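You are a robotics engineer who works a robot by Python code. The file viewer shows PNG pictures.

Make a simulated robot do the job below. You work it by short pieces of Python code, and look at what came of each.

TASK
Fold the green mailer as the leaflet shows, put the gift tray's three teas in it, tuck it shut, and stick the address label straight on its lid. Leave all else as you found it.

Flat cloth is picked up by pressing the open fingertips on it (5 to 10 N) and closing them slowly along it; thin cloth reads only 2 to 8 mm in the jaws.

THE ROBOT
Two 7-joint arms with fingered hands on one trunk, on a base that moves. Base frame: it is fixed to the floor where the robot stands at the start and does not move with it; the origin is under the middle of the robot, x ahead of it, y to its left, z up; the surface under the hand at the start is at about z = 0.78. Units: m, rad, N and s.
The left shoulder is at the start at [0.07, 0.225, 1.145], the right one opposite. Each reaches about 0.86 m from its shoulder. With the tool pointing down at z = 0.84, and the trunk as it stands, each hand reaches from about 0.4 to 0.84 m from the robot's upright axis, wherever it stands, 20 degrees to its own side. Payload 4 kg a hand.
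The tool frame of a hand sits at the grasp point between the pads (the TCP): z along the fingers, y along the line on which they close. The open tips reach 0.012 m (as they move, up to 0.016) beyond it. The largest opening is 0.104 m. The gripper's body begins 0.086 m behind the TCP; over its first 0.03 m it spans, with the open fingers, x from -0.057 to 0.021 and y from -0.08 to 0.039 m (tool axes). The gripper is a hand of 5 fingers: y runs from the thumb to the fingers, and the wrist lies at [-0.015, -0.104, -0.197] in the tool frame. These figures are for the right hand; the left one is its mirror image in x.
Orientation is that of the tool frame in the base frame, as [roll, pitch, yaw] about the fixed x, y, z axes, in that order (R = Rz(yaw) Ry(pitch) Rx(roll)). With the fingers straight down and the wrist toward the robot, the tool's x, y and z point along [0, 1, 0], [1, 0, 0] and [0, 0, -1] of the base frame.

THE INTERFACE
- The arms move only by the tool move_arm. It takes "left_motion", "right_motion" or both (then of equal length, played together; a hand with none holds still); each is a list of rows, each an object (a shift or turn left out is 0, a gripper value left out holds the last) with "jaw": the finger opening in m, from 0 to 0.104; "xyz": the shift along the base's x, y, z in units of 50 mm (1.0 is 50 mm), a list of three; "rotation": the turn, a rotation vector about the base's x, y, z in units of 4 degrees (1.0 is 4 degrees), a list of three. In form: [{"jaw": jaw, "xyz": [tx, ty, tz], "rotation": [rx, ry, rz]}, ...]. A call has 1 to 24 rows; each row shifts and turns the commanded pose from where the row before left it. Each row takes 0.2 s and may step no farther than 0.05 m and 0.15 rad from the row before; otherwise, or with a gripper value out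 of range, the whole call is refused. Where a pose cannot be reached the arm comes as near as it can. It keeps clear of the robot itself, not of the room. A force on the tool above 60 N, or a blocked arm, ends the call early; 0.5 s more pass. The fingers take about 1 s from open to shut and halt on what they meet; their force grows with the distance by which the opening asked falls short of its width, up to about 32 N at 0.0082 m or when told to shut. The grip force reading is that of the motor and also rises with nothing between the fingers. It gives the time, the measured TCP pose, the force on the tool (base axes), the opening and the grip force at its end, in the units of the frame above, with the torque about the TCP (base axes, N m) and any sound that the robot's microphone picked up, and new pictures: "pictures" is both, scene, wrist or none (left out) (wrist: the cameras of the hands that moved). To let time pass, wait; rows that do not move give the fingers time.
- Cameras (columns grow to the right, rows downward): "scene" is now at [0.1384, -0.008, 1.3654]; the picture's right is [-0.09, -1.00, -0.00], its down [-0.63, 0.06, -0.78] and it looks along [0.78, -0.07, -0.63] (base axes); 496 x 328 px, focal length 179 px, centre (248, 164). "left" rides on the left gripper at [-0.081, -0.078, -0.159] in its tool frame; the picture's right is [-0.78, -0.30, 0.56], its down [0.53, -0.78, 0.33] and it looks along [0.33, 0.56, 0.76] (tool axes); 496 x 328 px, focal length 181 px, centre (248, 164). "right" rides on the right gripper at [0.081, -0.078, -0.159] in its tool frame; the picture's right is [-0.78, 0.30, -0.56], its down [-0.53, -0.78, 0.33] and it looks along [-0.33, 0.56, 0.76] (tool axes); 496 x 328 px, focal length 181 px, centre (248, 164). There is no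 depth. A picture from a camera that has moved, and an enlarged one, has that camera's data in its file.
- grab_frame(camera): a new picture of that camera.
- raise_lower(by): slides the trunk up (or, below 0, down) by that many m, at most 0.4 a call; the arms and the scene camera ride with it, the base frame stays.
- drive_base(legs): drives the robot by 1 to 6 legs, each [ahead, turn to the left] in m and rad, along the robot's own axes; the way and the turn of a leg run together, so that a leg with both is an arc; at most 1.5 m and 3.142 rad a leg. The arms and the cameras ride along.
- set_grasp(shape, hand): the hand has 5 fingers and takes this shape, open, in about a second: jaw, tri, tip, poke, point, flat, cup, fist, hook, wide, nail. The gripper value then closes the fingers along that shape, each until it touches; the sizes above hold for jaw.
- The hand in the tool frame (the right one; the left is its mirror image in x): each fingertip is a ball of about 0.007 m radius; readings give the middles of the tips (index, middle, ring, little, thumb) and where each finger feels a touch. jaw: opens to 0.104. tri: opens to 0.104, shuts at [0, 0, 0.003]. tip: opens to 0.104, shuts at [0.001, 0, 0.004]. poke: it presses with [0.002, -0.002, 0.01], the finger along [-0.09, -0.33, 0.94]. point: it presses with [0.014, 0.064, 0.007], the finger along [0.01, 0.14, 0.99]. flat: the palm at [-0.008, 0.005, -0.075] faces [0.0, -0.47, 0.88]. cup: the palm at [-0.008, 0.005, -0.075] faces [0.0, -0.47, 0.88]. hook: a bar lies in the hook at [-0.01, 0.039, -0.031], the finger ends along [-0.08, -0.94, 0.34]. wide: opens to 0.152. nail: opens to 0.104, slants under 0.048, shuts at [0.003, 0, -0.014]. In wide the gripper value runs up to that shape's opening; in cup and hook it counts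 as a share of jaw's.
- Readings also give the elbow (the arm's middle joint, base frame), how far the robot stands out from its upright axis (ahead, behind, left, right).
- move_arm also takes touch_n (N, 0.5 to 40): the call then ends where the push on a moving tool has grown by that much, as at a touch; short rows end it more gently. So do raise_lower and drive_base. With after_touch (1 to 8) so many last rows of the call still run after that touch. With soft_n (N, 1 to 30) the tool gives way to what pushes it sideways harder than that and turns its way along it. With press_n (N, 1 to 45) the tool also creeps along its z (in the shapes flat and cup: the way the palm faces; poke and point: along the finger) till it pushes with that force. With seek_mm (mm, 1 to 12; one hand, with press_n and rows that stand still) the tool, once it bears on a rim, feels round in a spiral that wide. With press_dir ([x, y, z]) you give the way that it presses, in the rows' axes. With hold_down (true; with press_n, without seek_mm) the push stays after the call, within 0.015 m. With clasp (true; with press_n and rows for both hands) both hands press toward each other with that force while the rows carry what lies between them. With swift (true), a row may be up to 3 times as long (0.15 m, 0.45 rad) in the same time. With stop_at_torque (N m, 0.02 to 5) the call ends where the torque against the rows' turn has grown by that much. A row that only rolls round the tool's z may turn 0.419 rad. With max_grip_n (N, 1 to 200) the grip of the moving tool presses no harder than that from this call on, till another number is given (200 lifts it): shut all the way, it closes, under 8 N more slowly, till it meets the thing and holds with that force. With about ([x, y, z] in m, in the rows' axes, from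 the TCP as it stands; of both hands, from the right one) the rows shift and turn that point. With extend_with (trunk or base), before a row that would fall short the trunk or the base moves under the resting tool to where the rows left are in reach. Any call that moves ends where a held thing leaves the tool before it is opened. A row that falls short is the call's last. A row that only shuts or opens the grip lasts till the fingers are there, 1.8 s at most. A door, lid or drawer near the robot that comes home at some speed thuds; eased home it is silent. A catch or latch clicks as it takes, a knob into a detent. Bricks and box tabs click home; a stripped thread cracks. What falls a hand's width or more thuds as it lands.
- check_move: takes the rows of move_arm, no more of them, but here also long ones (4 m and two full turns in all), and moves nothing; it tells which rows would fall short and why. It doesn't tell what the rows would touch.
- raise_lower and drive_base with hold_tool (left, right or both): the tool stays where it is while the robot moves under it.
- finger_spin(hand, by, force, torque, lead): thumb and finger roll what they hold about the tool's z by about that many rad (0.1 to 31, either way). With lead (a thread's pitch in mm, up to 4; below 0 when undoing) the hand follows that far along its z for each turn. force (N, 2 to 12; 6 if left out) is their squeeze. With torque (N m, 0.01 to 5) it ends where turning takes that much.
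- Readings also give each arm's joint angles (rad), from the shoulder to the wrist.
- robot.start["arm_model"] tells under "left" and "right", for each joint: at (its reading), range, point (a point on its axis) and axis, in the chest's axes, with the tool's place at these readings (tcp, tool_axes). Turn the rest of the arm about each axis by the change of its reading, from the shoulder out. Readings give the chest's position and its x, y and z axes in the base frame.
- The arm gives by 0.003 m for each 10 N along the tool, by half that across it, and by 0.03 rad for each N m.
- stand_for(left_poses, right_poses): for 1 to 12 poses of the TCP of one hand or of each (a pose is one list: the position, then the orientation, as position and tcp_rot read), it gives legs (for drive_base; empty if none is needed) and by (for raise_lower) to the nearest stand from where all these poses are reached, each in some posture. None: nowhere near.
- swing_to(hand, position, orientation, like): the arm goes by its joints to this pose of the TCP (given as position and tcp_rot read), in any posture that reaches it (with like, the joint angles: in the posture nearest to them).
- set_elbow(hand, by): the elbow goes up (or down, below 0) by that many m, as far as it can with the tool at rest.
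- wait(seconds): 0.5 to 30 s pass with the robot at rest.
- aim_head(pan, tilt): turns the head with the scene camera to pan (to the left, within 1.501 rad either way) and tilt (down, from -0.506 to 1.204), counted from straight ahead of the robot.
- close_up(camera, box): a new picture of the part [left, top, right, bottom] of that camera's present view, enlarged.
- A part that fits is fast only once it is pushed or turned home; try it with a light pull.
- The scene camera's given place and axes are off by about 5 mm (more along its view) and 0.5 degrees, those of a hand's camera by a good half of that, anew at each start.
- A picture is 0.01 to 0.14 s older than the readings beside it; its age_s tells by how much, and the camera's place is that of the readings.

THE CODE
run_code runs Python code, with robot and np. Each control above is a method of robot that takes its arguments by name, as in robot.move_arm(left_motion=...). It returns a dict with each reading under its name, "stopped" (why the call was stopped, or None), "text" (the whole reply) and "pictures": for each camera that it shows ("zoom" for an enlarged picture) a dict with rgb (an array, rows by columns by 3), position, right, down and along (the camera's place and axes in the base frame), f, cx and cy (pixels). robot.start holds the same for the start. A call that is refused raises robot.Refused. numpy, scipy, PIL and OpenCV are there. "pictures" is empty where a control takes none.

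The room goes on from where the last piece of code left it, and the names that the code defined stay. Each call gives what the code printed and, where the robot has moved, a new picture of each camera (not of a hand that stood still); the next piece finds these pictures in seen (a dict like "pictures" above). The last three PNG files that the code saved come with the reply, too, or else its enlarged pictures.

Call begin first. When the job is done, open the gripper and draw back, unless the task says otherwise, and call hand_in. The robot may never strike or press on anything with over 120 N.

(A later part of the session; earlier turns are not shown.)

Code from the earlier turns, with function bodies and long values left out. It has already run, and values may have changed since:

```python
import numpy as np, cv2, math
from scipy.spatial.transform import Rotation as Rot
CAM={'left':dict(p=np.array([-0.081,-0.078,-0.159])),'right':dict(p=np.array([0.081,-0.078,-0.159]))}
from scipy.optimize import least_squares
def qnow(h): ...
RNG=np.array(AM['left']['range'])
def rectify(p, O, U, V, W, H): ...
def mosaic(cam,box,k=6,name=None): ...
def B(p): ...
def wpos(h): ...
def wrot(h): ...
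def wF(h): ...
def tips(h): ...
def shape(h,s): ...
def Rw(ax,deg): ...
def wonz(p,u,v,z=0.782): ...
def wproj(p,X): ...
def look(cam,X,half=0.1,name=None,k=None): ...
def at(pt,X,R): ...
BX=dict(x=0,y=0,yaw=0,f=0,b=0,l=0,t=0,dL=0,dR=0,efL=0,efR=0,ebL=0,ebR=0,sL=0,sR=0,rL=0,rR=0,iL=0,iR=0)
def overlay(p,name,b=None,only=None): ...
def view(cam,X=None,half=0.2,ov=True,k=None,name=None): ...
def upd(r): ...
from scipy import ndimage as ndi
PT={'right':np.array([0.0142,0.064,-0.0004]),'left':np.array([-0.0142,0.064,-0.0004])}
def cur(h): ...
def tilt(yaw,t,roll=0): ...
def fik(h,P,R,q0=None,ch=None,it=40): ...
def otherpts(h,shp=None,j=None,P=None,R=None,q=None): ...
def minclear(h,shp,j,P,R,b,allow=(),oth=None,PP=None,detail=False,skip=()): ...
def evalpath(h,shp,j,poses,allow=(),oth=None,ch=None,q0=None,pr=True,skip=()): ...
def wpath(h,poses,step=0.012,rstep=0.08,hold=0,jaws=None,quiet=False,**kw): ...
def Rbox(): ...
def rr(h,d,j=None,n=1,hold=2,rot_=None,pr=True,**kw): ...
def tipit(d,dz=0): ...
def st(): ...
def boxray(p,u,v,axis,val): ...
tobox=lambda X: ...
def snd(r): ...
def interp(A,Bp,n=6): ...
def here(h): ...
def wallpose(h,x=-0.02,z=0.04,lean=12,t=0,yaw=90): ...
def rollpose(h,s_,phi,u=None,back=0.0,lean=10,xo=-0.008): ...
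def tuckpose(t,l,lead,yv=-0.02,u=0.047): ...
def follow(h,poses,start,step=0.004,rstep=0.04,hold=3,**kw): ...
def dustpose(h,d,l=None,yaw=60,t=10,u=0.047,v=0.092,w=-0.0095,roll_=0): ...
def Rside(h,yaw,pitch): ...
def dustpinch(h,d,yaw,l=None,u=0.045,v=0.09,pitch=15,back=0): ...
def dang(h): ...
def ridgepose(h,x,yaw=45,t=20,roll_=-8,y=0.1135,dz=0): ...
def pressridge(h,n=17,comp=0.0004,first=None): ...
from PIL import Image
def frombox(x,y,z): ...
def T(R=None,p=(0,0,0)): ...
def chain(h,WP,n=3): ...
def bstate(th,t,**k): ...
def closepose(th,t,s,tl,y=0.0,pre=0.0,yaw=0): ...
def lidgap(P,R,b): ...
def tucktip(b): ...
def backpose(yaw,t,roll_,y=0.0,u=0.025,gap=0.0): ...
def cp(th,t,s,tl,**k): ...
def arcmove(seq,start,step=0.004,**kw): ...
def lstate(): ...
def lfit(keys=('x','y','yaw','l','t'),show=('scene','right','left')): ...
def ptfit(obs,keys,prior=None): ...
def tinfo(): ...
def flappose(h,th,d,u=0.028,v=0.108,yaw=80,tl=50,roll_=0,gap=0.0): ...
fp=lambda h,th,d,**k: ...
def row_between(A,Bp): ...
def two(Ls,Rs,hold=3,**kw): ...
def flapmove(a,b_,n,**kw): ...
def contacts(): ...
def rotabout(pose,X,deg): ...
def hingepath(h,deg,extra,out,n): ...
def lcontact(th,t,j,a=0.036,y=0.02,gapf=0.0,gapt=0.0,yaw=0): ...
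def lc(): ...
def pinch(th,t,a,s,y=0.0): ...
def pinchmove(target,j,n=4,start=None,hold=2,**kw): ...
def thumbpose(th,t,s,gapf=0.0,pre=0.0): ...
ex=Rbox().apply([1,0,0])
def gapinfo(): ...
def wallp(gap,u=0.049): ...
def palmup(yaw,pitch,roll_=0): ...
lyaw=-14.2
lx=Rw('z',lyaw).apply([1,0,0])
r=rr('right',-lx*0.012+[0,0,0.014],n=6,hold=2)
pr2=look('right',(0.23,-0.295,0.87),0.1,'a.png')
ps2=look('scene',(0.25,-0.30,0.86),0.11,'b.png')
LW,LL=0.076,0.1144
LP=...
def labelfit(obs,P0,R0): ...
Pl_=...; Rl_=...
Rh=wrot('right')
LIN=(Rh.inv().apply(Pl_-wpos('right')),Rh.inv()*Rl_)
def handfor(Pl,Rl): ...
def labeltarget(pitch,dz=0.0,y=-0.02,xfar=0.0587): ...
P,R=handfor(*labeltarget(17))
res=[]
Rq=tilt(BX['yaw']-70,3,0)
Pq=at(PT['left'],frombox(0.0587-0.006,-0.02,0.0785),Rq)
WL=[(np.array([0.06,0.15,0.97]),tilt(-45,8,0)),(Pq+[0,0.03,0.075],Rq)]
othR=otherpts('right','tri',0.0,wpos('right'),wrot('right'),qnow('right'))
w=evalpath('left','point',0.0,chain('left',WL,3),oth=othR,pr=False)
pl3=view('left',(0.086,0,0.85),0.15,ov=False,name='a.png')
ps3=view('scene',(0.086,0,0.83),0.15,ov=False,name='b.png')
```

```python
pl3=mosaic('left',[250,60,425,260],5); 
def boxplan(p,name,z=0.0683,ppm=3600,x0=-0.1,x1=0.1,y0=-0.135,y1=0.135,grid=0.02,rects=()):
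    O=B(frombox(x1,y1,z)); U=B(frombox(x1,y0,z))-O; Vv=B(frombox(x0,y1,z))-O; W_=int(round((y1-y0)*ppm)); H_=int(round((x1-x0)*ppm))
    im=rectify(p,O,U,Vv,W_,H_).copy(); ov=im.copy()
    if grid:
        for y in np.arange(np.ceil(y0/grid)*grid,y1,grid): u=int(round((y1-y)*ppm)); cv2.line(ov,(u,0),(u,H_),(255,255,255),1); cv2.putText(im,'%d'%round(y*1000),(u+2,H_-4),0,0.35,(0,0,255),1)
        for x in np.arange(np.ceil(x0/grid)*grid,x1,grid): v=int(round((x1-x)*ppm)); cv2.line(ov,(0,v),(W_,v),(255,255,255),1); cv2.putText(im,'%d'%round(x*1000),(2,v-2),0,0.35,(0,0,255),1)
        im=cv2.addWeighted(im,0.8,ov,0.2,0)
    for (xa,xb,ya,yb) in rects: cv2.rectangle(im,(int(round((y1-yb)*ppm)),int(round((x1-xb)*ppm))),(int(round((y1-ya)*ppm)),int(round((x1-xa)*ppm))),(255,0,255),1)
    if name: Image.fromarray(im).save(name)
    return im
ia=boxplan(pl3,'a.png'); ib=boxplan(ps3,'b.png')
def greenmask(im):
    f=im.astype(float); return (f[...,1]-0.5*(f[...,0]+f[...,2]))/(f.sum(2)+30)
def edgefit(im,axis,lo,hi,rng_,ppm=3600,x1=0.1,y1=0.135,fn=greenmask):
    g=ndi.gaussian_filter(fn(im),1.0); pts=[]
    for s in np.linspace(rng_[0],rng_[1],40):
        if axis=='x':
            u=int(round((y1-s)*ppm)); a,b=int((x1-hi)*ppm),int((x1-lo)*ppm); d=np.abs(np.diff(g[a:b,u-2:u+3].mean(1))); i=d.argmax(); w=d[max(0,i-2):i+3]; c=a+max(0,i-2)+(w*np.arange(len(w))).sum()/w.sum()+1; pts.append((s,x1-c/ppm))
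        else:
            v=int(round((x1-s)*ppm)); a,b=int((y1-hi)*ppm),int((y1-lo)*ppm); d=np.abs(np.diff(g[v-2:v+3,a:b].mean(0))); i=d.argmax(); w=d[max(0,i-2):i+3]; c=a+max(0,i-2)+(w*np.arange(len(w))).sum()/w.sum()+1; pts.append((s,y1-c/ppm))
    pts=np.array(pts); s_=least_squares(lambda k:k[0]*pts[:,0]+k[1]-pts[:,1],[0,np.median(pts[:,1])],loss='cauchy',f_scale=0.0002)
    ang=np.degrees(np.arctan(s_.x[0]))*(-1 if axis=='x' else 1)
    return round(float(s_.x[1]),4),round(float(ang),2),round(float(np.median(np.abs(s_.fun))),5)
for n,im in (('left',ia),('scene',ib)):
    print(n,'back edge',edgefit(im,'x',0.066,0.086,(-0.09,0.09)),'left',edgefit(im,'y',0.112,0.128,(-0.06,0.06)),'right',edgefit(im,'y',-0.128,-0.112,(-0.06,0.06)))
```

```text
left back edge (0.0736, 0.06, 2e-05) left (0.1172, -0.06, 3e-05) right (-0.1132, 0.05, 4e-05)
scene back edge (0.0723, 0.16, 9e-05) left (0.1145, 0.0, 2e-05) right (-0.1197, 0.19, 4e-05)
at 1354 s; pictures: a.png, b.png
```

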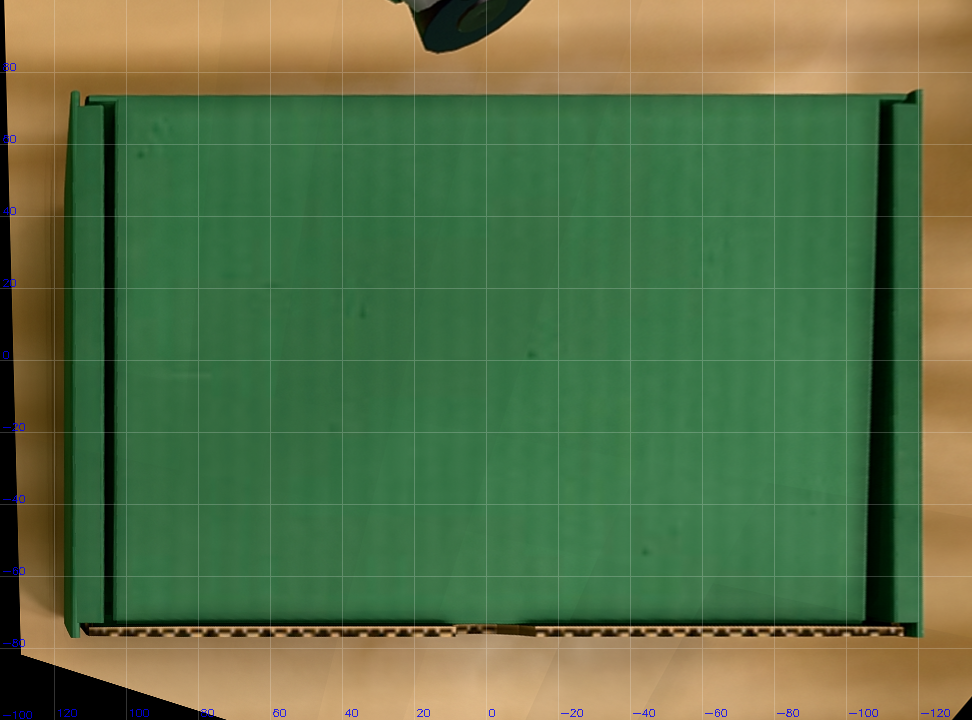

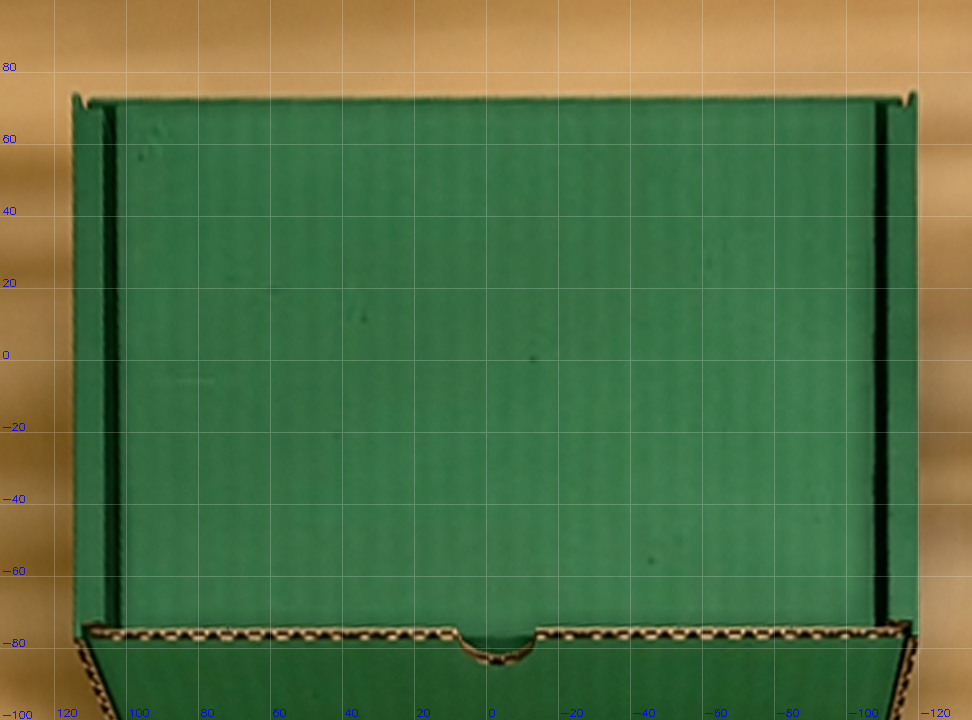

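```python
d=Rbox().apply([-0.001,-0.0028,0]); BX['x']+=d[0]; BX['y']+=d[1]; BX['yaw']+=0.08; BX.update(b=90.3,l=91.5,f=90)
XF=0.058; PIT=17.5
Ph,Rh_=handfor(*labeltarget(PIT,0.012,xfar=XF))
WR=[(np.array([0.16,-0.27,0.915]),palmup(-12,8)),(Ph+[0.01,-0.15,0.02],Rh_),(Ph+[0,-0.03,0.012],Rh_),(Ph,Rh_)]
othL=otherpts('left','point',0.0,wpos('left'),wrot('left'),qnow('left'))
ch_=chain('right',WR,3); w=evalpath('right','tri',0.0,ch_,oth=othL,pr=False); print(w)
for P,R,_ in ch_:
    cs=np.array([P+R.apply(LIN[0]+LIN[1].apply(LP[k])) for k in LP]); print(np.round(cs[:,2].min(),4),end=' ')
if w>0.008:
    r=wpath('right',WR,step=0.012,rstep=0.06,hold=3); snd(r)
    pl4=mosaic('left',[235,30,425,260],4,'a.png'); ps4=look('scene',(0.086,-0.01,0.85),0.15,'b.png'); pr4=look('right',frombox(0.01,-0.02,0.085),0.13,'c.png')
```

```text
0.01672515037954026
0.8901 0.9013 0.9094 0.9001 0.8911 0.8823 0.8796 0.877 0.8743 0.8703 0.8663 0.8623 right P [ 0.0413 -0.0202  0.8942] F [ 0.4 -0.8 -1. ] touch [[0.0085, 0.0, 0.0033], [-0.0087, 0.0001, 0.0034], None, None, [0.0, 0.0001, 0.0028]] q [ 1.1   0.28 -1.44  1.93  0.58 -1.75 -1.57]
at 1362 s; pictures: scene, right, a.png, b.png, c.png
```

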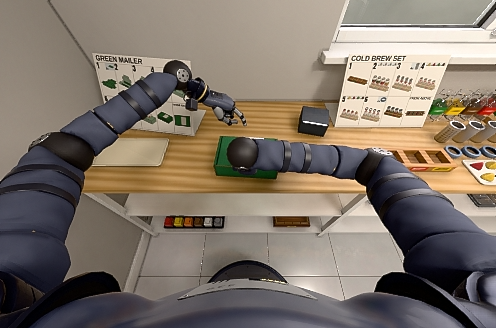

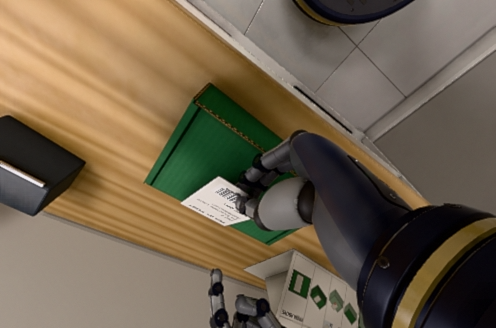

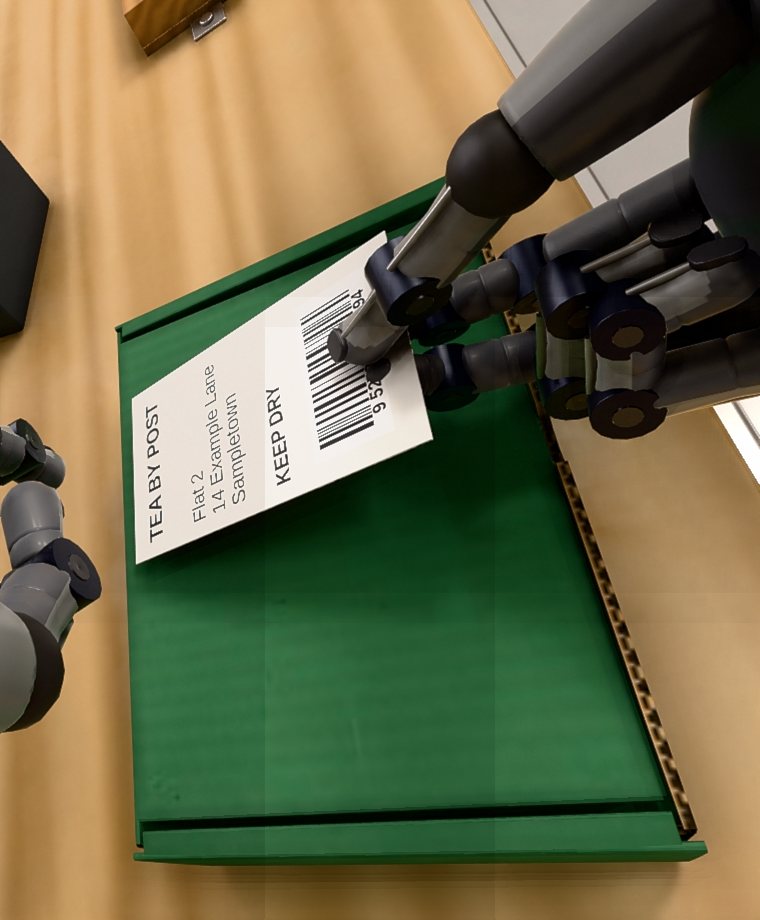

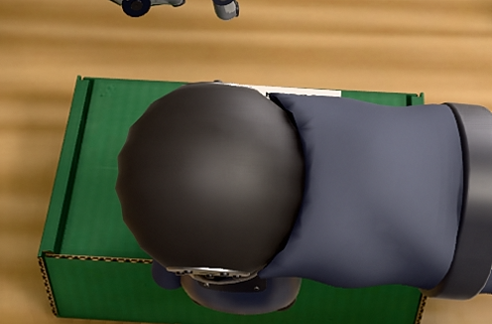

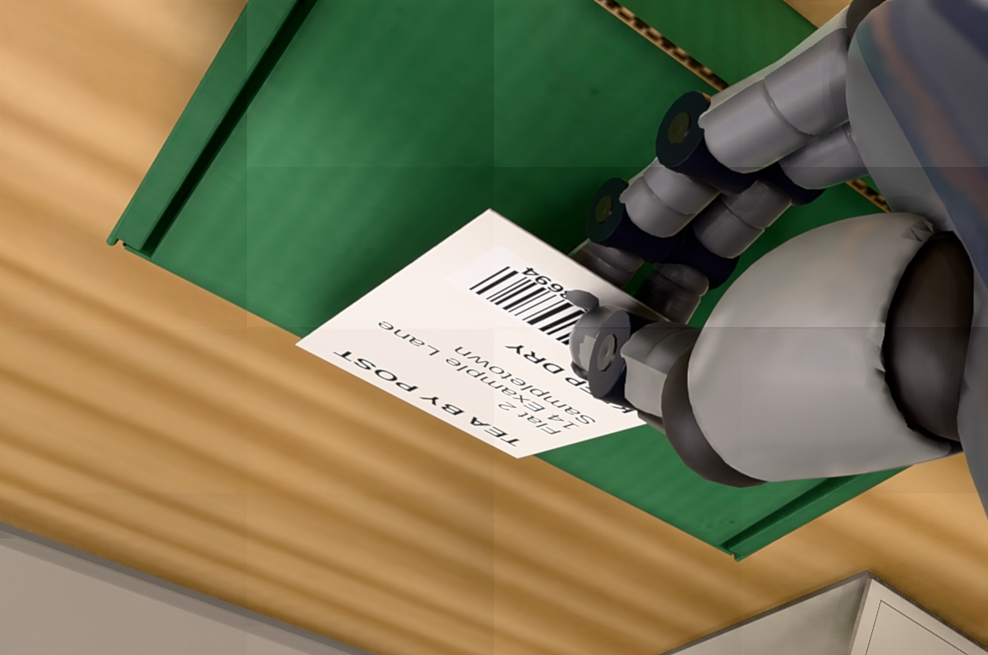

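```python
P0_,R0_=labeltarget(PIT,0.012,xfar=XF)
Pl_,Rl_=labelfit([(pl4,'FR',132,399),(pl4,'FL',137,564),(pl4,'NL',433,439),(pl4,'NR',385,231),(pr4,'NR',490,209),(pr4,'FR',296,345),(pr4,'FL',518,458),(ps4,'FR',341,91)],P0_,R0_)
def lrep(Pl_,Rl_):
    print('angles in box (roll,pitch,yaw)',np.round((Rbox().inv()*Rl_).as_euler('xyz',degrees=True),2))
    for k in LP: print(k,np.round(tobox(Pl_+Rl_.apply(LP[k])),4))
lrep(Pl_,Rl_)
for p,n,pts in ((pl4,'left',[(115,328),(134,857),(707,849)]),(pr4,'right',[(106,243),(737,561)])):
    print(n,[np.round(tobox(wonz(p,u,v,0.782+0.069))[:2],4) for u,v in pts])
ia=boxplan(pl4,'a.png'); print('back edge',edgefit(ia,'x',0.066,0.086,(0.035,0.1)),'left',edgefit(ia,'y',0.112,0.128,(-0.06,0.06)))
def labelplan(p,Pl_,Rl_,name,m=0.012,ppm=5000):
    f=lambda x,y:B(Pl_+Rl_.apply([x,y,0])); O=f(LL/2+m,LW/2+m); U=f(LL/2+m,-LW/2-m)-O; Vv=f(-LL/2-m,LW/2+m)-O
    im=rectify(p,O,U,Vv,int((LW+2*m)*ppm),int((LL+2*m)*ppm)).copy(); cv2.rectangle(im,(int(m*ppm),int(m*ppm)),(int((LW+m)*ppm),int((LL+m)*ppm)),(255,0,255),1); Image.fromarray(im).save(name)
labelplan(pl4,Pl_,Rl_,'b.png')
```

```text
res [[1.6, 1.0], [0.7, 1.0], [1.3, 0.3], [1.6, 0.2], [-2.0, 1.4], [-2.4, 0.1], [-2.7, 0.7], [-2.2, 0.3]]
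angles in box (roll,pitch,yaw) [-0.13 17.83 -1.67]
NL [-0.0472  0.0207  0.1163]
NR [-0.0493 -0.0553  0.1164]
FL [0.0617 0.0175 0.0812]
FR [ 0.0595 -0.0585  0.0814]
left [array([ 0.0753, -0.1165]), array([0.0751, 0.1176]), array([-0.076 ,  0.1182])]
right [array([ 0.0719, -0.113 ]), array([0.0722, 0.1215])]
back edge (0.0744, 0.0, 1e-05) left (0.1202, -0.57, 0.00018)
at 1362 s; pictures: a.png, b.png
```

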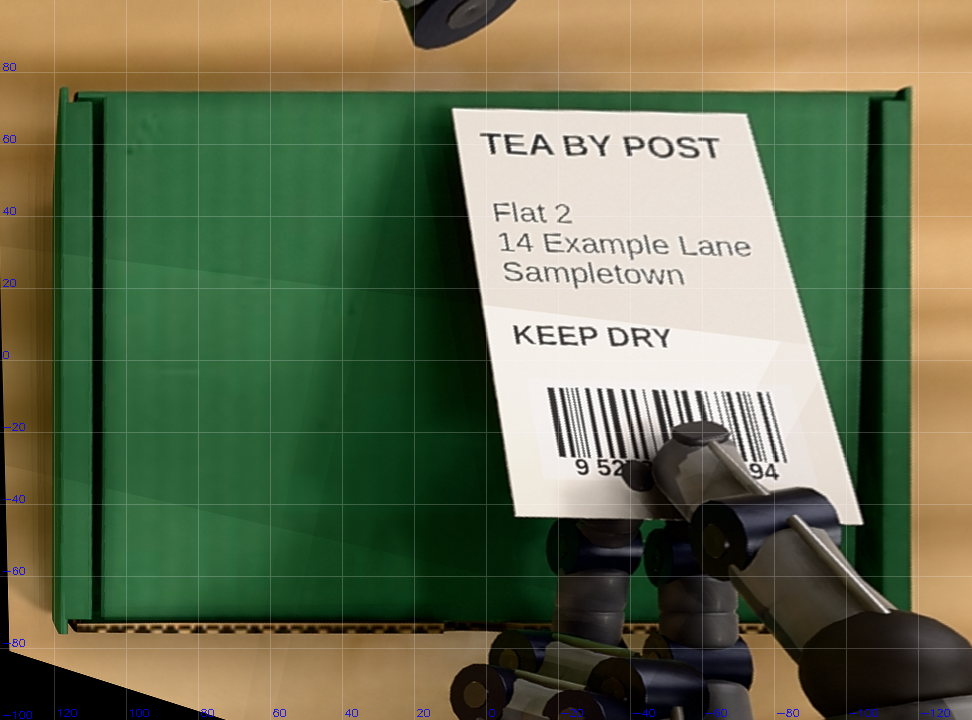

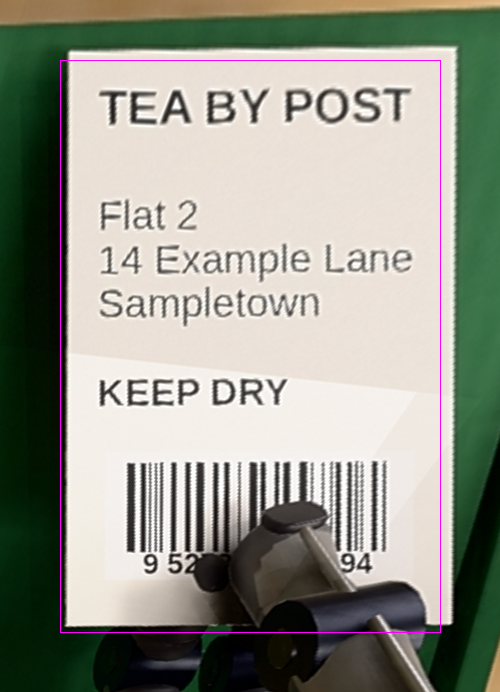

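```python
def shifted(p,dbox):
    q=dict(p); q['position']=np.array(p['position'])+(B(frombox(*dbox))-B(frombox(0,0,0))); return q
Pa,Ra=labelfit([(pl4,'FR',132,399),(pl4,'FL',137,564),(pl4,'NL',433,439),(pl4,'NR',385,231)],P0_,R0_); lrep(Pa,Ra)
prs=shifted(pr4,(0.0033,-0.0037,0)); pls=shifted(pl4,(0.0002,-0.0005,0))
Pl_,Rl_=labelfit([(pls,'FR',132,399),(pls,'FL',137,564),(pls,'NL',433,439),(pls,'NR',385,231),(prs,'NR',490,209),(prs,'FR',296,345),(prs,'FL',518,458)],P0_,R0_); lrep(Pl_,Rl_)
wh=lambda im:im.astype(float).min(2)
print('far edge in plan',edgefit(ia,'x',0.063,0.0725,(-0.066,0.004),fn=wh))
```

```text
res [[0.0, 0.0], [-0.0, -0.0], [0.0, 0.0], [-0.0, -0.0]]
angles in box (roll,pitch,yaw) [-1.07 17.47 -1.74]
NL [-0.0461  0.019   0.1147]
NR [-0.048  -0.0569  0.116 ]
FL [0.063  0.0157 0.0803]
FR [ 0.0611 -0.0602  0.0817]
res [[0.1, 0.3], [-0.0, 0.0], [0.2, -0.3], [0.1, 0.2], [0.1, 0.2], [-0.3, 0.1], [-0.2, -0.1]]
angles in box (roll,pitch,yaw) [-0.63 17.29 -1.46]
NL [-0.0461  0.0182  0.1145]
NR [-0.0478 -0.0578  0.1153]
FL [0.0631 0.0154 0.0805]
FR [ 0.0614 -0.0606  0.0813]
far edge in plan (0.0698, -1.08, 5e-05)
at 1362 s; pictures: none, as the robot has not moved
```

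```python
def relmove_about(h,X,drot,dW,n=5,hold=3,**kw):
    A=(wpos(h),wrot(h)); Ps=[]
    for k in range(n+1):
        Q=Rot.from_rotvec(Rbox().apply(np.radians(drot))*k/n); Ps.append((X+Q.apply(A[0]-X)+np.array(dW)*k/n,Q*A[1]))
    rows=[row_between(Ps[i],Ps[i+1]) for i in range(n)]+[{}]*hold
    r=upd(robot.move_arm(**{h+'_motion':rows},**kw)); snd(r); print(h,np.round(wpos(h),4),'F',np.round(wF(h),1),r['stopped'] or ''); return r
E=Pl_+Rl_.apply([LL/2,0,0])
relmove_about('right',E,[0.7,0,1.35],Rbox().apply([-0.0042,0.0026,-0.007]))
def corners(p,Pl,Rl,search=0.004,ppm=6000,sides='FNLR'):
    """subpixel label corners from white/green edges, in pixels of p"""
    m=0.008; f=lambda x,y:B(Pl+Rl.apply([x,y,0])); O=f(LL/2+m,LW/2+m); U=f(LL/2+m,-LW/2-m)-O; Vv=f(-LL/2-m,LW/2+m)-O
    im=rectify(p,O,U,Vv,int(round((LW+2*m)*ppm)),int(round((LL+2*m)*ppm))).copy(); kw=dict(ppm=ppm,x1=LL/2+m,y1=LW/2+m,fn=wh)
    e={'F':edgefit(im,'x',LL/2-search,LL/2+search+0.002,(-0.033,0.033),**kw),'N':edgefit(im,'x',-LL/2-search-0.002,-LL/2+search,(-0.035,0.035),**kw),'L':edgefit(im,'y',LW/2-search,LW/2+search+0.002,(-0.05,0.05),**kw),'R':edgefit(im,'y',-LW/2-search-0.002,-LW/2+search,(-0.03,0.05),**kw)}
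    out=[]
    for a in 'FN':
        for b in 'LR':
            x0,ax=e[a][0],-np.tan(np.radians(e[a][1])); y0,ay=e[b][0],np.tan(np.radians(e[b][1]))
            x=(x0+ax*y0)/(1-ax*ay); y=y0+ay*x; uv=wproj(p,Pl+Rl.apply([x,y,0])); out.append((p,a+b,uv[0],uv[1]))
    print(e); return out,im
pl5=mosaic('left',[235,30,425,260],5)
Pg_,Rg_=labeltarget(17.4,0.0055,xfar=XF)
ob,im=corners(pl5,Pg_,Rg_); Image.fromarray(im).save('b.png')
Pl_,Rl_=labelfit(ob,Pg_,Rg_); lrep(Pl_,Rl_)
ia=boxplan(pl5,'a.png'); print('back edge',edgefit(ia,'x',0.068,0.086,(-0.1,0.1)),'far edge in plan',edgefit(ia,'x',0.055,0.069,(-0.055,0.008),fn=wh))
```

```text
right [ 0.0346 -0.0205  0.8869] F [-0.  -0.2 -0.6] 
{'F': (0.0549, -0.03, 1e-05), 'N': (-0.0586, 0.08, 0.00024), 'L': (0.0386, 0.2, 2e-05), 'R': (-0.0373, 0.26, 2e-05)}
res [[0.0, -0.1], [-0.1, 0.1], [-0.0, 0.0], [0.1, -0.1]]
angles in box (roll,pitch,yaw) [-0.15 17.74 -0.05]
NL [-0.0525  0.0181  0.108 ]
NR [-0.0525 -0.0579  0.1081]
FL [0.0565 0.018  0.0731]
FR [ 0.0565 -0.058   0.0733]
back edge (0.0732, 0.0, 6e-05) far edge in plan (0.0588, -0.06, 3e-05)
at 1363 s; pictures: scene, right, b.png, a.png
```

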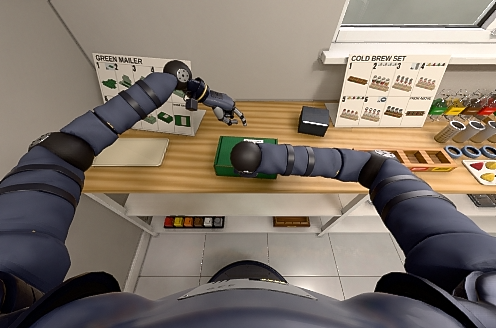

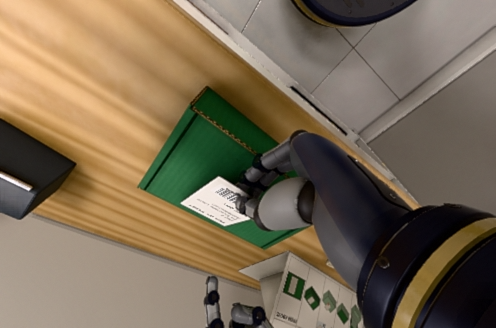

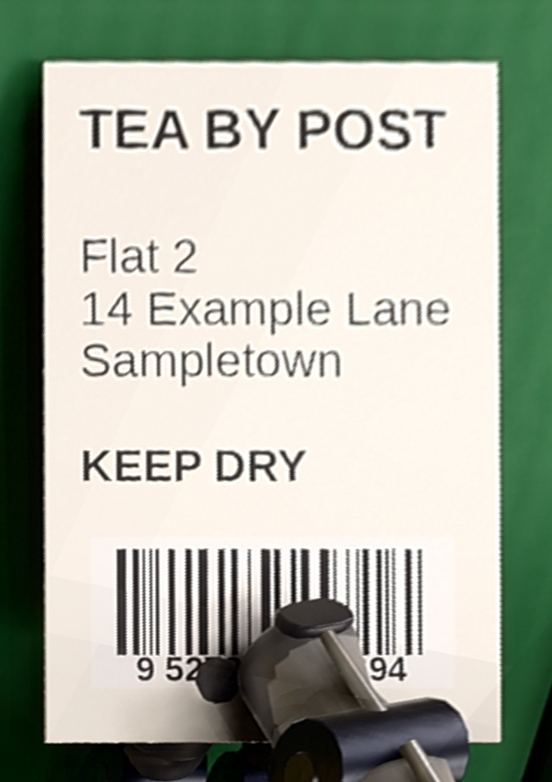

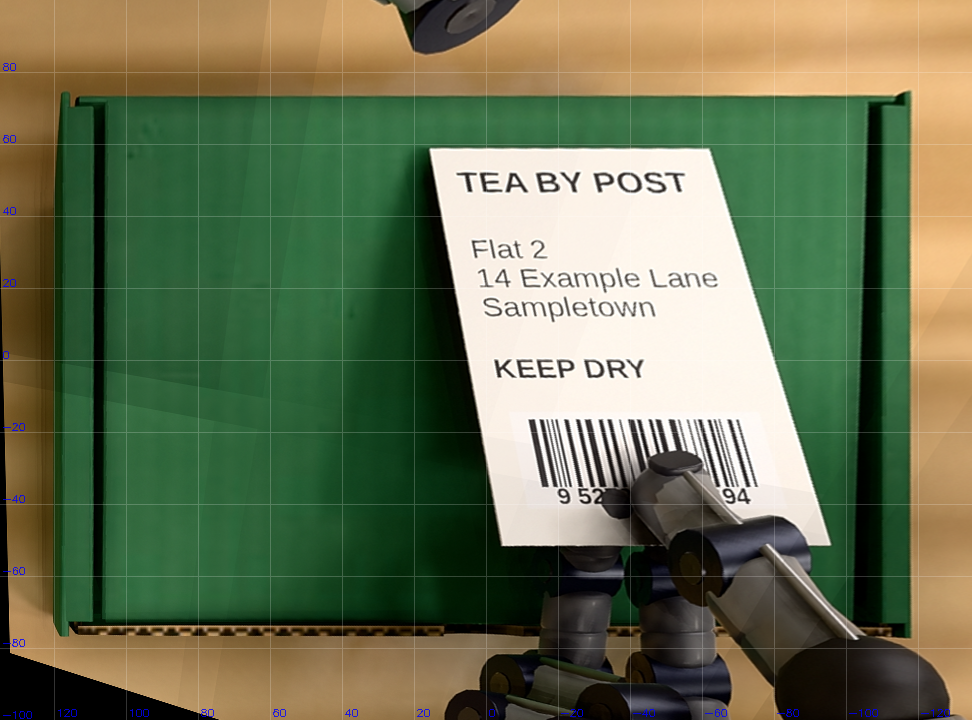

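```python
rr('right',ex*0.001+[0,0,-0.0025],n=2,hold=2)
Cq=frombox(0.0525,-0.02,0.0768)
Pq=at(PT['left'],Cq,Rq)
othR=otherpts('right','tri',0.0,wpos('right'),wrot('right'),qnow('right'))
w=evalpath('left','point',0.0,chain('left',[(Pq+[0,0,0.03],Rq),(Pq,Rq)],2),oth=othR,allow=[('index','l'),('index','b')]); print(w)
wpath('left',[(Pq+[0,0,0.03],Rq),(Pq+[0,0,0.011],Rq)],step=0.01,hold=3)
print(np.round(tobox(tips('left')[0]),4))
pl5=look('left',frombox(0.02,-0.02,0.075),0.11,'a.png'); pr5=look('right',frombox(0.04,-0.02,0.075),0.08,'b.png')
```

```text
right [ 0.0383 -0.0229  0.8832] F [ 0.3  0.1 -0.9] gap 0.0 g 6.9 touch [[0.0085, 0.0, 0.0029], [-0.0088, 0.0005, 0.0033], None, None, [-0.0004, 0.0002, 0.0031]]  
[0.133 0.053 0.908] q [ 1.21  0.51 -1.19  1.34  1.59 -1.09 -0.61] e 0.0000 ['index-OTHER 72', 'wrist-leaflet 77', 'thumb-l 79', 'middle-b 85']
[0.132 0.036 0.885] q [ 1.17  0.47 -1.21  1.32  1.57 -1.05 -0.61] e 0.0000 ['thumb-l 56', 'middle-b 62', 'thumb-OTHER 62', 'wrist-leaflet 80']
[0.132 0.036 0.87 ] q [ 1.15  0.47 -1.22  1.3   1.56 -1.03 -0.63] e 0.0003 ['thumb-l 41', 'middle-b 47', 'thumb-OTHER 59', 'ring-dL 70']
[0.132 0.036 0.855] q [ 1.13  0.46 -1.22  1.28  1.56 -1.01 -0.66] e 0.0000 ['thumb-l 26', 'middle-b 32', 'thumb-OTHER 59', 'ring-dL 60']
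0.026248943378841122
left P [0.1319 0.0356 0.8663] F [ 0.9 -0.2  0.7] touch None q [ 1.14  0.46 -1.21  1.3   1.55 -1.02 -0.64]
[ 0.0519 -0.0181  0.0869]
at 1367 s; pictures: scene, left, a.png, b.png
```

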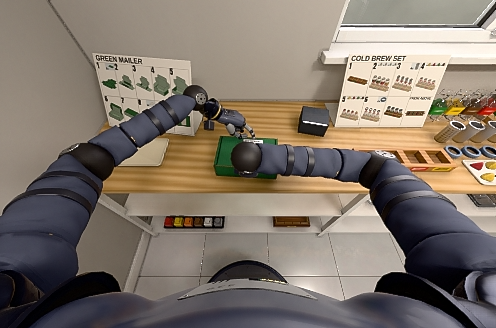

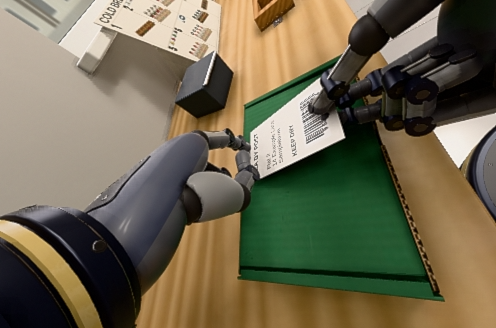

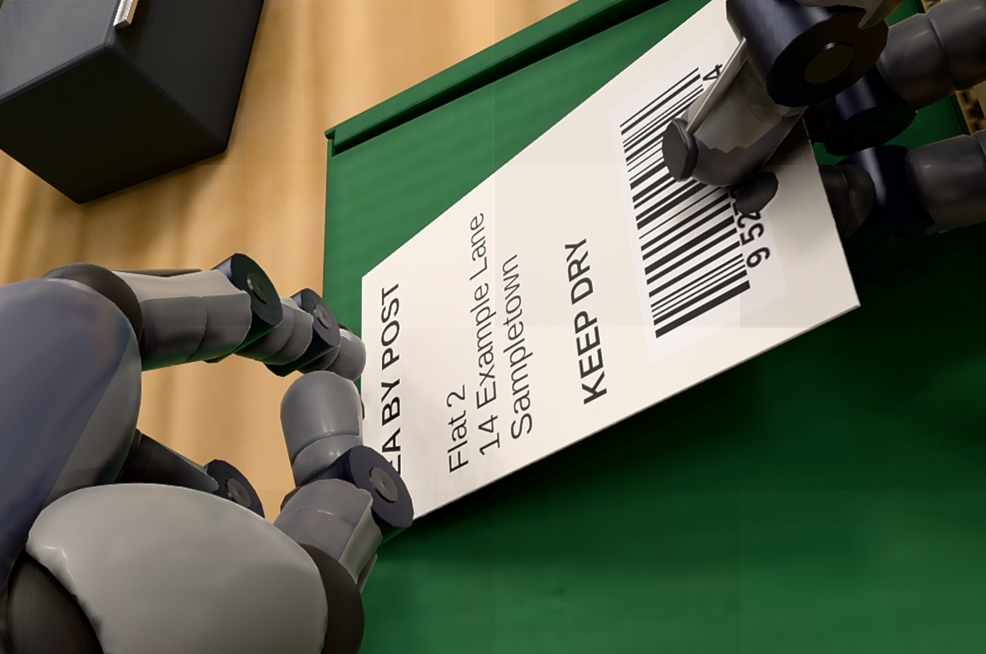

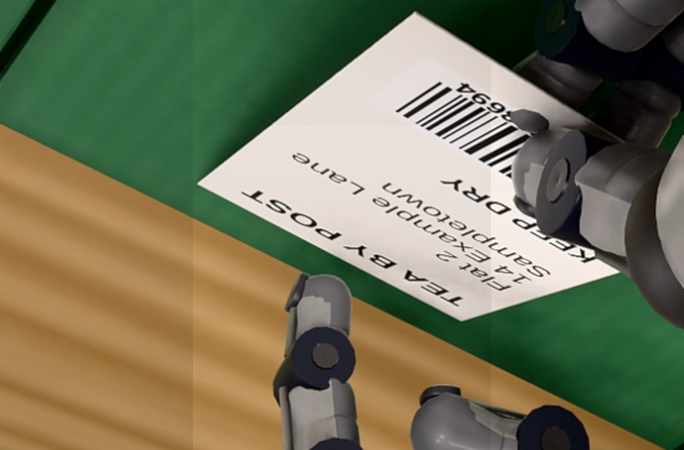

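```python
pl5=mosaic('left',[232,40,450,305],4)
ia=boxplan(pl5,'a.png',z=0.0695)
print('back edge',edgefit(ia,'x',0.068,0.086,(-0.1,-0.05)),edgefit(ia,'x',0.068,0.086,(0.06,0.1)),'far edge',edgefit(ia,'x',0.052,0.066,(-0.055,-0.03),fn=wh),'near edge',edgefit(ia,'x',-0.062,-0.045,(-0.115,-0.03),fn=wh))
print(np.round(tobox(tips('left')[0]),4))
```

```text
back edge (0.0734, 0.25, 5e-05) (0.0734, 0.0, 2e-05) far edge (0.0606, 0.58, 5e-05) near edge (-0.0609, 0.49, 0.00332)
[ 0.0519 -0.0181  0.0869]
at 1367 s; pictures: a.png
```

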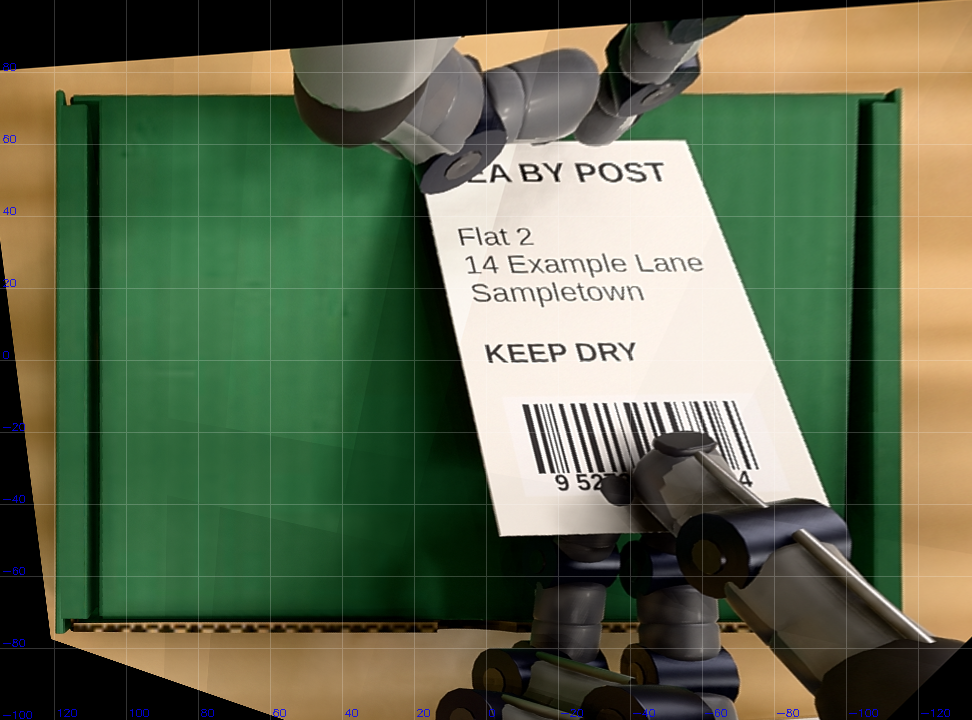

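```python
rr('left',ex*0.0015+[0,-0.001,-0.004],n=2,hold=1)
r=rr('left',[0,0,-0.012],n=12,hold=0,touch_n=2.0); snd(r)
print(np.round(tobox(tips('left')[0]),4)); st()
pl5=mosaic('left',[232,40,450,305],4); ia=boxplan(pl5,'a.png',z=0.0683); pr5=look('right',frombox(0.02,-0.02,0.075),0.11,'b.png')
print('back edge',edgefit(ia,'x',0.068,0.086,(-0.1,-0.05)),edgefit(ia,'x',0.068,0.086,(0.06,0.1)),'far edge',edgefit(ia,'x',0.052,0.066,(-0.055,-0.035),fn=wh))
```

```text
left [0.1335 0.0345 0.862 ] F [ 0.5  0.2 -0.1] gap 0.0962 g 0.0 touch None  
left [0.1333 0.035  0.8555] F [0.2 0.2 2.2] gap 0.0001 g 0.0 touch [[-0.0155, 0.0618, 0.005], None, None, None, None] stopped in row 10 (left hand): the force on the tool changed by as much as was asked; the commanded pose now lies on the row's line, as far along as the tool got 
   >> ["stopped in row 10 (left hand): the force on the tool changed by as much as was asked; the commanded pose now lies on the row's line, as far along as the tool got"]
[ 0.0542 -0.0207  0.0777]
   R [-0.2 -0.   0.1] gap 0.0 g 7.1 [[0.0079, 0.0003, 0.0036], [-0.0091, 0.0005, 0.0039], None, None, [0.0002, 0.0005, 0.0022]]
   L [-0.2 -0.2 -0.2] gap 0.0001 g 0.0 [[-0.0155, 0.0618, 0.005], None, None, None, None]
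back edge (0.0727, 0.06, 2e-05) (0.0725, -0.04, 2e-05) far edge (0.0572, 2.54, 3e-05)
at 1370 s; pictures: scene, left, a.png, b.png
```

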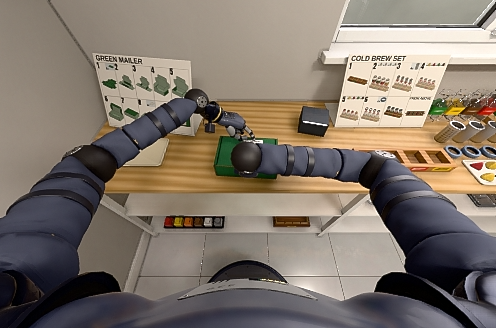

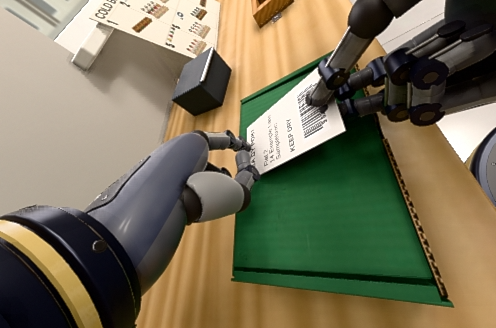

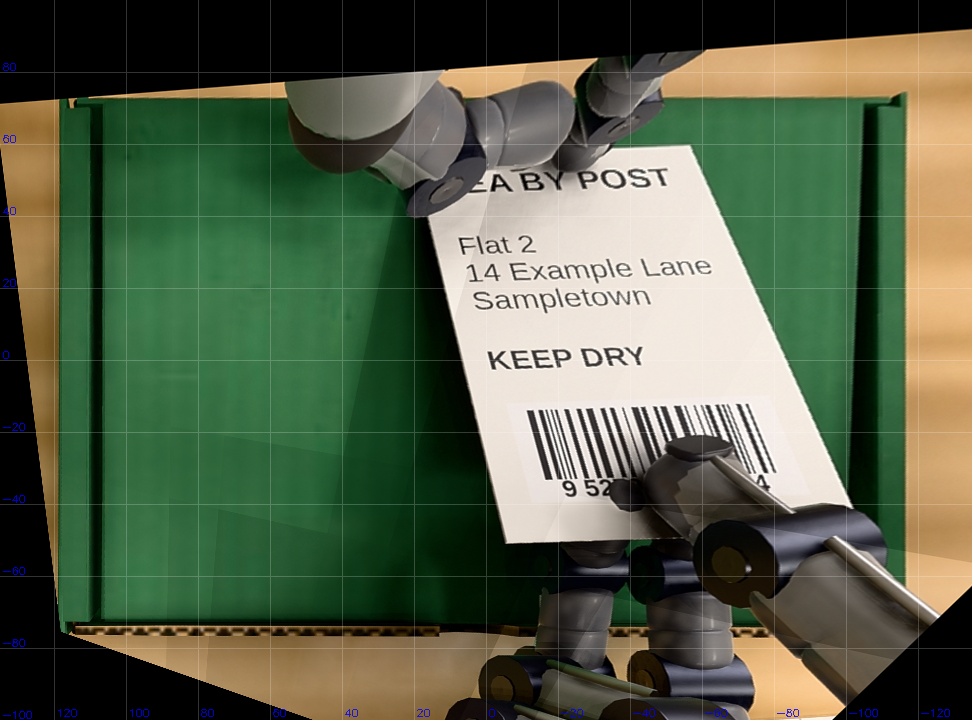

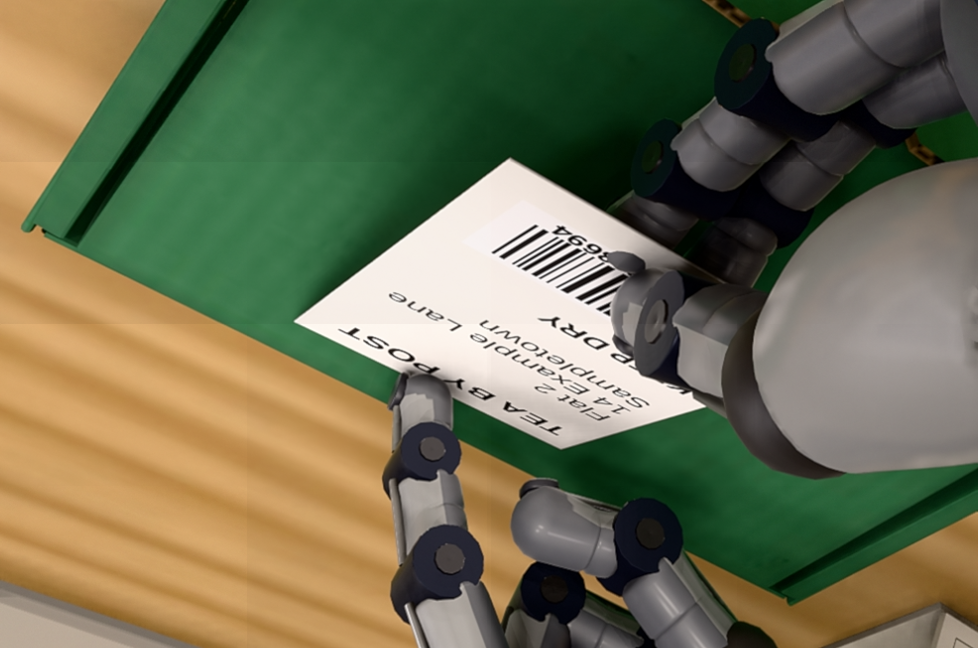

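```python
print('near edge',edgefit(ia,'x',-0.056,-0.046,(-0.02,-0.007),fn=wh))
Image.fromarray(pl5['rgb']).save('a.png')
def edgepts(p,Pl,Rl,segs,search=0.004):
    """white-edge points (pixels) along label sides; segs: list of (side,s0,s1)"""
    g=ndi.gaussian_filter(wh(p['rgb']),0.8); out=[]
    for side,s0,s1 in segs:
        for s in np.linspace(s0,s1,12):
            ds=np.linspace(-search,search,81)
            L_=[{'F':[LL/2+d,s,0],'N':[-LL/2-d,s,0],'L':[s,LW/2+d,0],'R':[s,-LW/2-d,0]}[side] for d in ds]
            uv=np.array([wproj(p,Pl+Rl.apply(x)) for x in L_]); v=ndi.map_coordinates(g,[uv[:,1]-.5,uv[:,0]-.5],order=1,mode='nearest')
            hi=np.percentile(v[:25],80); lo=np.percentile(v[-20:],50)
            if hi-lo<50: continue
            idx=np.where(v>(hi+lo)/2)[0]; i=idx.max()
            if i>=80: continue
            fr=(v[i]-(hi+lo)/2)/(v[i]-v[i+1]); out.append((p,side,uv[i]+(uv[i+1]-uv[i])*fr))
    return out
SIDE={'F':('FL','FR'),'N':('NL','NR'),'L':('NL','FL'),'R':('NR','FR')}
def labelfit2(pts,P0,R0):
    def f(x):
        R=Rot.from_rotvec(x[3:]*0.02)*R0; P=P0+x[:3]*0.001; out=[]; cache={}
        for p,side,uv in pts:
            key=(id(p),side)
            if key not in cache: cache[key]=[wproj(p,P+R.apply(LP[k])) for k in SIDE[side]]
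            a,b=cache[key]; t_=(b-a)/np.linalg.norm(b-a); d=(B(P)-p['position'])@p['along']
            out.append((t_[0]*(uv[1]-a[1])-t_[1]*(uv[0]-a[0]))*d/p['f']*1000)
        return np.r_[out,x*0.003]
    s=least_squares(f,np.zeros(6),loss='cauchy',f_scale=0.15); print('n',len(pts),'median res %.3f'%np.median(np.abs(s.fun[:-6])))
    return P0+s.x[:3]*0.001,Rot.from_rotvec(s.x[3:]*0.02)*R0
Pg_,Rg_=labeltarget(18.5,0.0,xfar=0.058,y=-0.019); Rg_=Rw('z',1.5)*Rg_
SEG=[('F',-0.036,-0.016),('N',0.018,0.036),('L',-0.055,0.035),('R',-0.025,0.055)]
for it in range(2): Pg_,Rg_=labelfit2(edgepts(pl5,Pg_,Rg_,SEG),Pg_,Rg_)
lrep(Pg_,Rg_); labelplan(pl5,Pg_,Rg_,'b.png')
print('hand yaw',np.round((Rbox().inv()*wrot('right')*LIN[1]).as_euler('xyz',degrees=True),2))
```

```text
near edge (-0.0511, 1.7, 1e-05)
n 48 median res 0.017
n 48 median res 0.016
angles in box (roll,pitch,yaw) [-0.86 17.84  1.62]
NL [-0.0521  0.0172  0.1029]
NR [-0.0496 -0.0587  0.104 ]
FL [0.0567 0.0203 0.0678]
FR [ 0.0592 -0.0556  0.0689]
hand yaw [ 0.78 17.5   1.83]
at 1370 s; pictures: a.png, b.png
```

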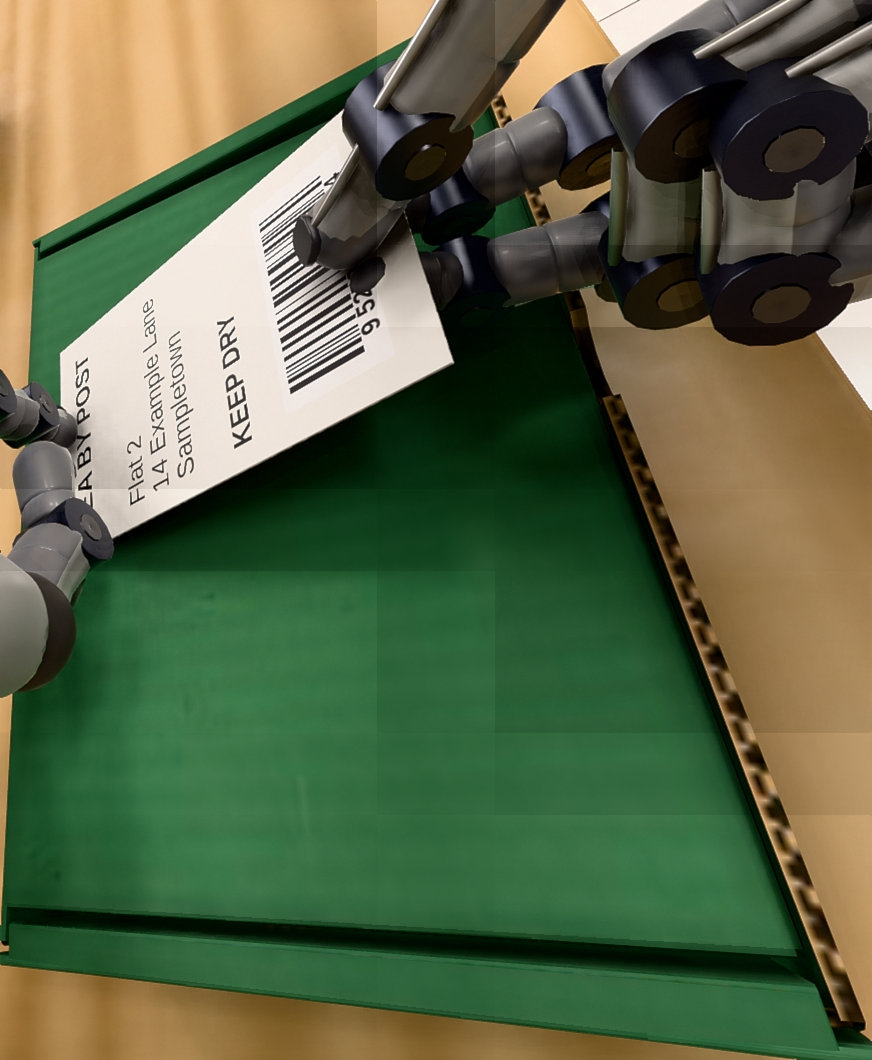

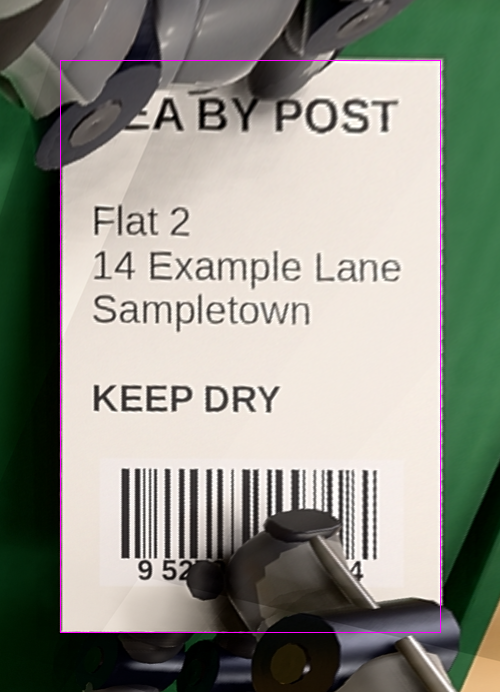

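```python
E=frombox(0.052,-0.02,0.069)
relmove_about('right',E,[0,0,-1.7],[0,0,0],n=5)
st()
def lmeasure(Pg,Rg,seg=SEG,name='a.png'):
    p=mosaic('left',[232,40,450,305],4)
    for it in range(3): Pg,Rg=labelfit2(edgepts(p,Pg,Rg,seg),Pg,Rg)
    lrep(Pg,Rg); ia=boxplan(p,name,z=0.0683)
    a,b=edgefit(ia,'x',0.068,0.086,(-0.1,-0.055)),edgefit(ia,'x',0.068,0.086,(0.06,0.1)); print('back edge',a,b)
    return Pg,Rg,p
Pg_,Rg_,pl6=lmeasure(Pg_,Rw('z',-1.0)*Rg_)
```

```text
right [ 0.039  -0.0207  0.8833] F [-0.4 -0.8 -0.2] 
   R [-0.5  0.1  0.5] gap 0.0 g 6.4 [[0.0077, -0.0002, 0.0023], [-0.0088, -0.0003, 0.0031], None, None, [0.0005, 0.0001, 0.0035]]
   L [ 0.5 -0.4  1. ] gap 0.096 g 0.1 [[-0.0161, 0.0623, 0.0053], None, None, None, None]
n 48 median res 0.024
n 48 median res 0.024
n 48 median res 0.024
angles in box (roll,pitch,yaw) [-0.76 17.76  0.29]
NL [-0.0509  0.0201  0.103 ]
NR [-0.0502 -0.0559  0.104 ]
FL [0.0581 0.0207 0.0681]
FR [ 0.0588 -0.0553  0.0691]
back edge (0.0727, 0.06, 2e-05) (0.0726, -0.02, 6e-05)
at 1372 s; pictures: scene, left, a.png
```

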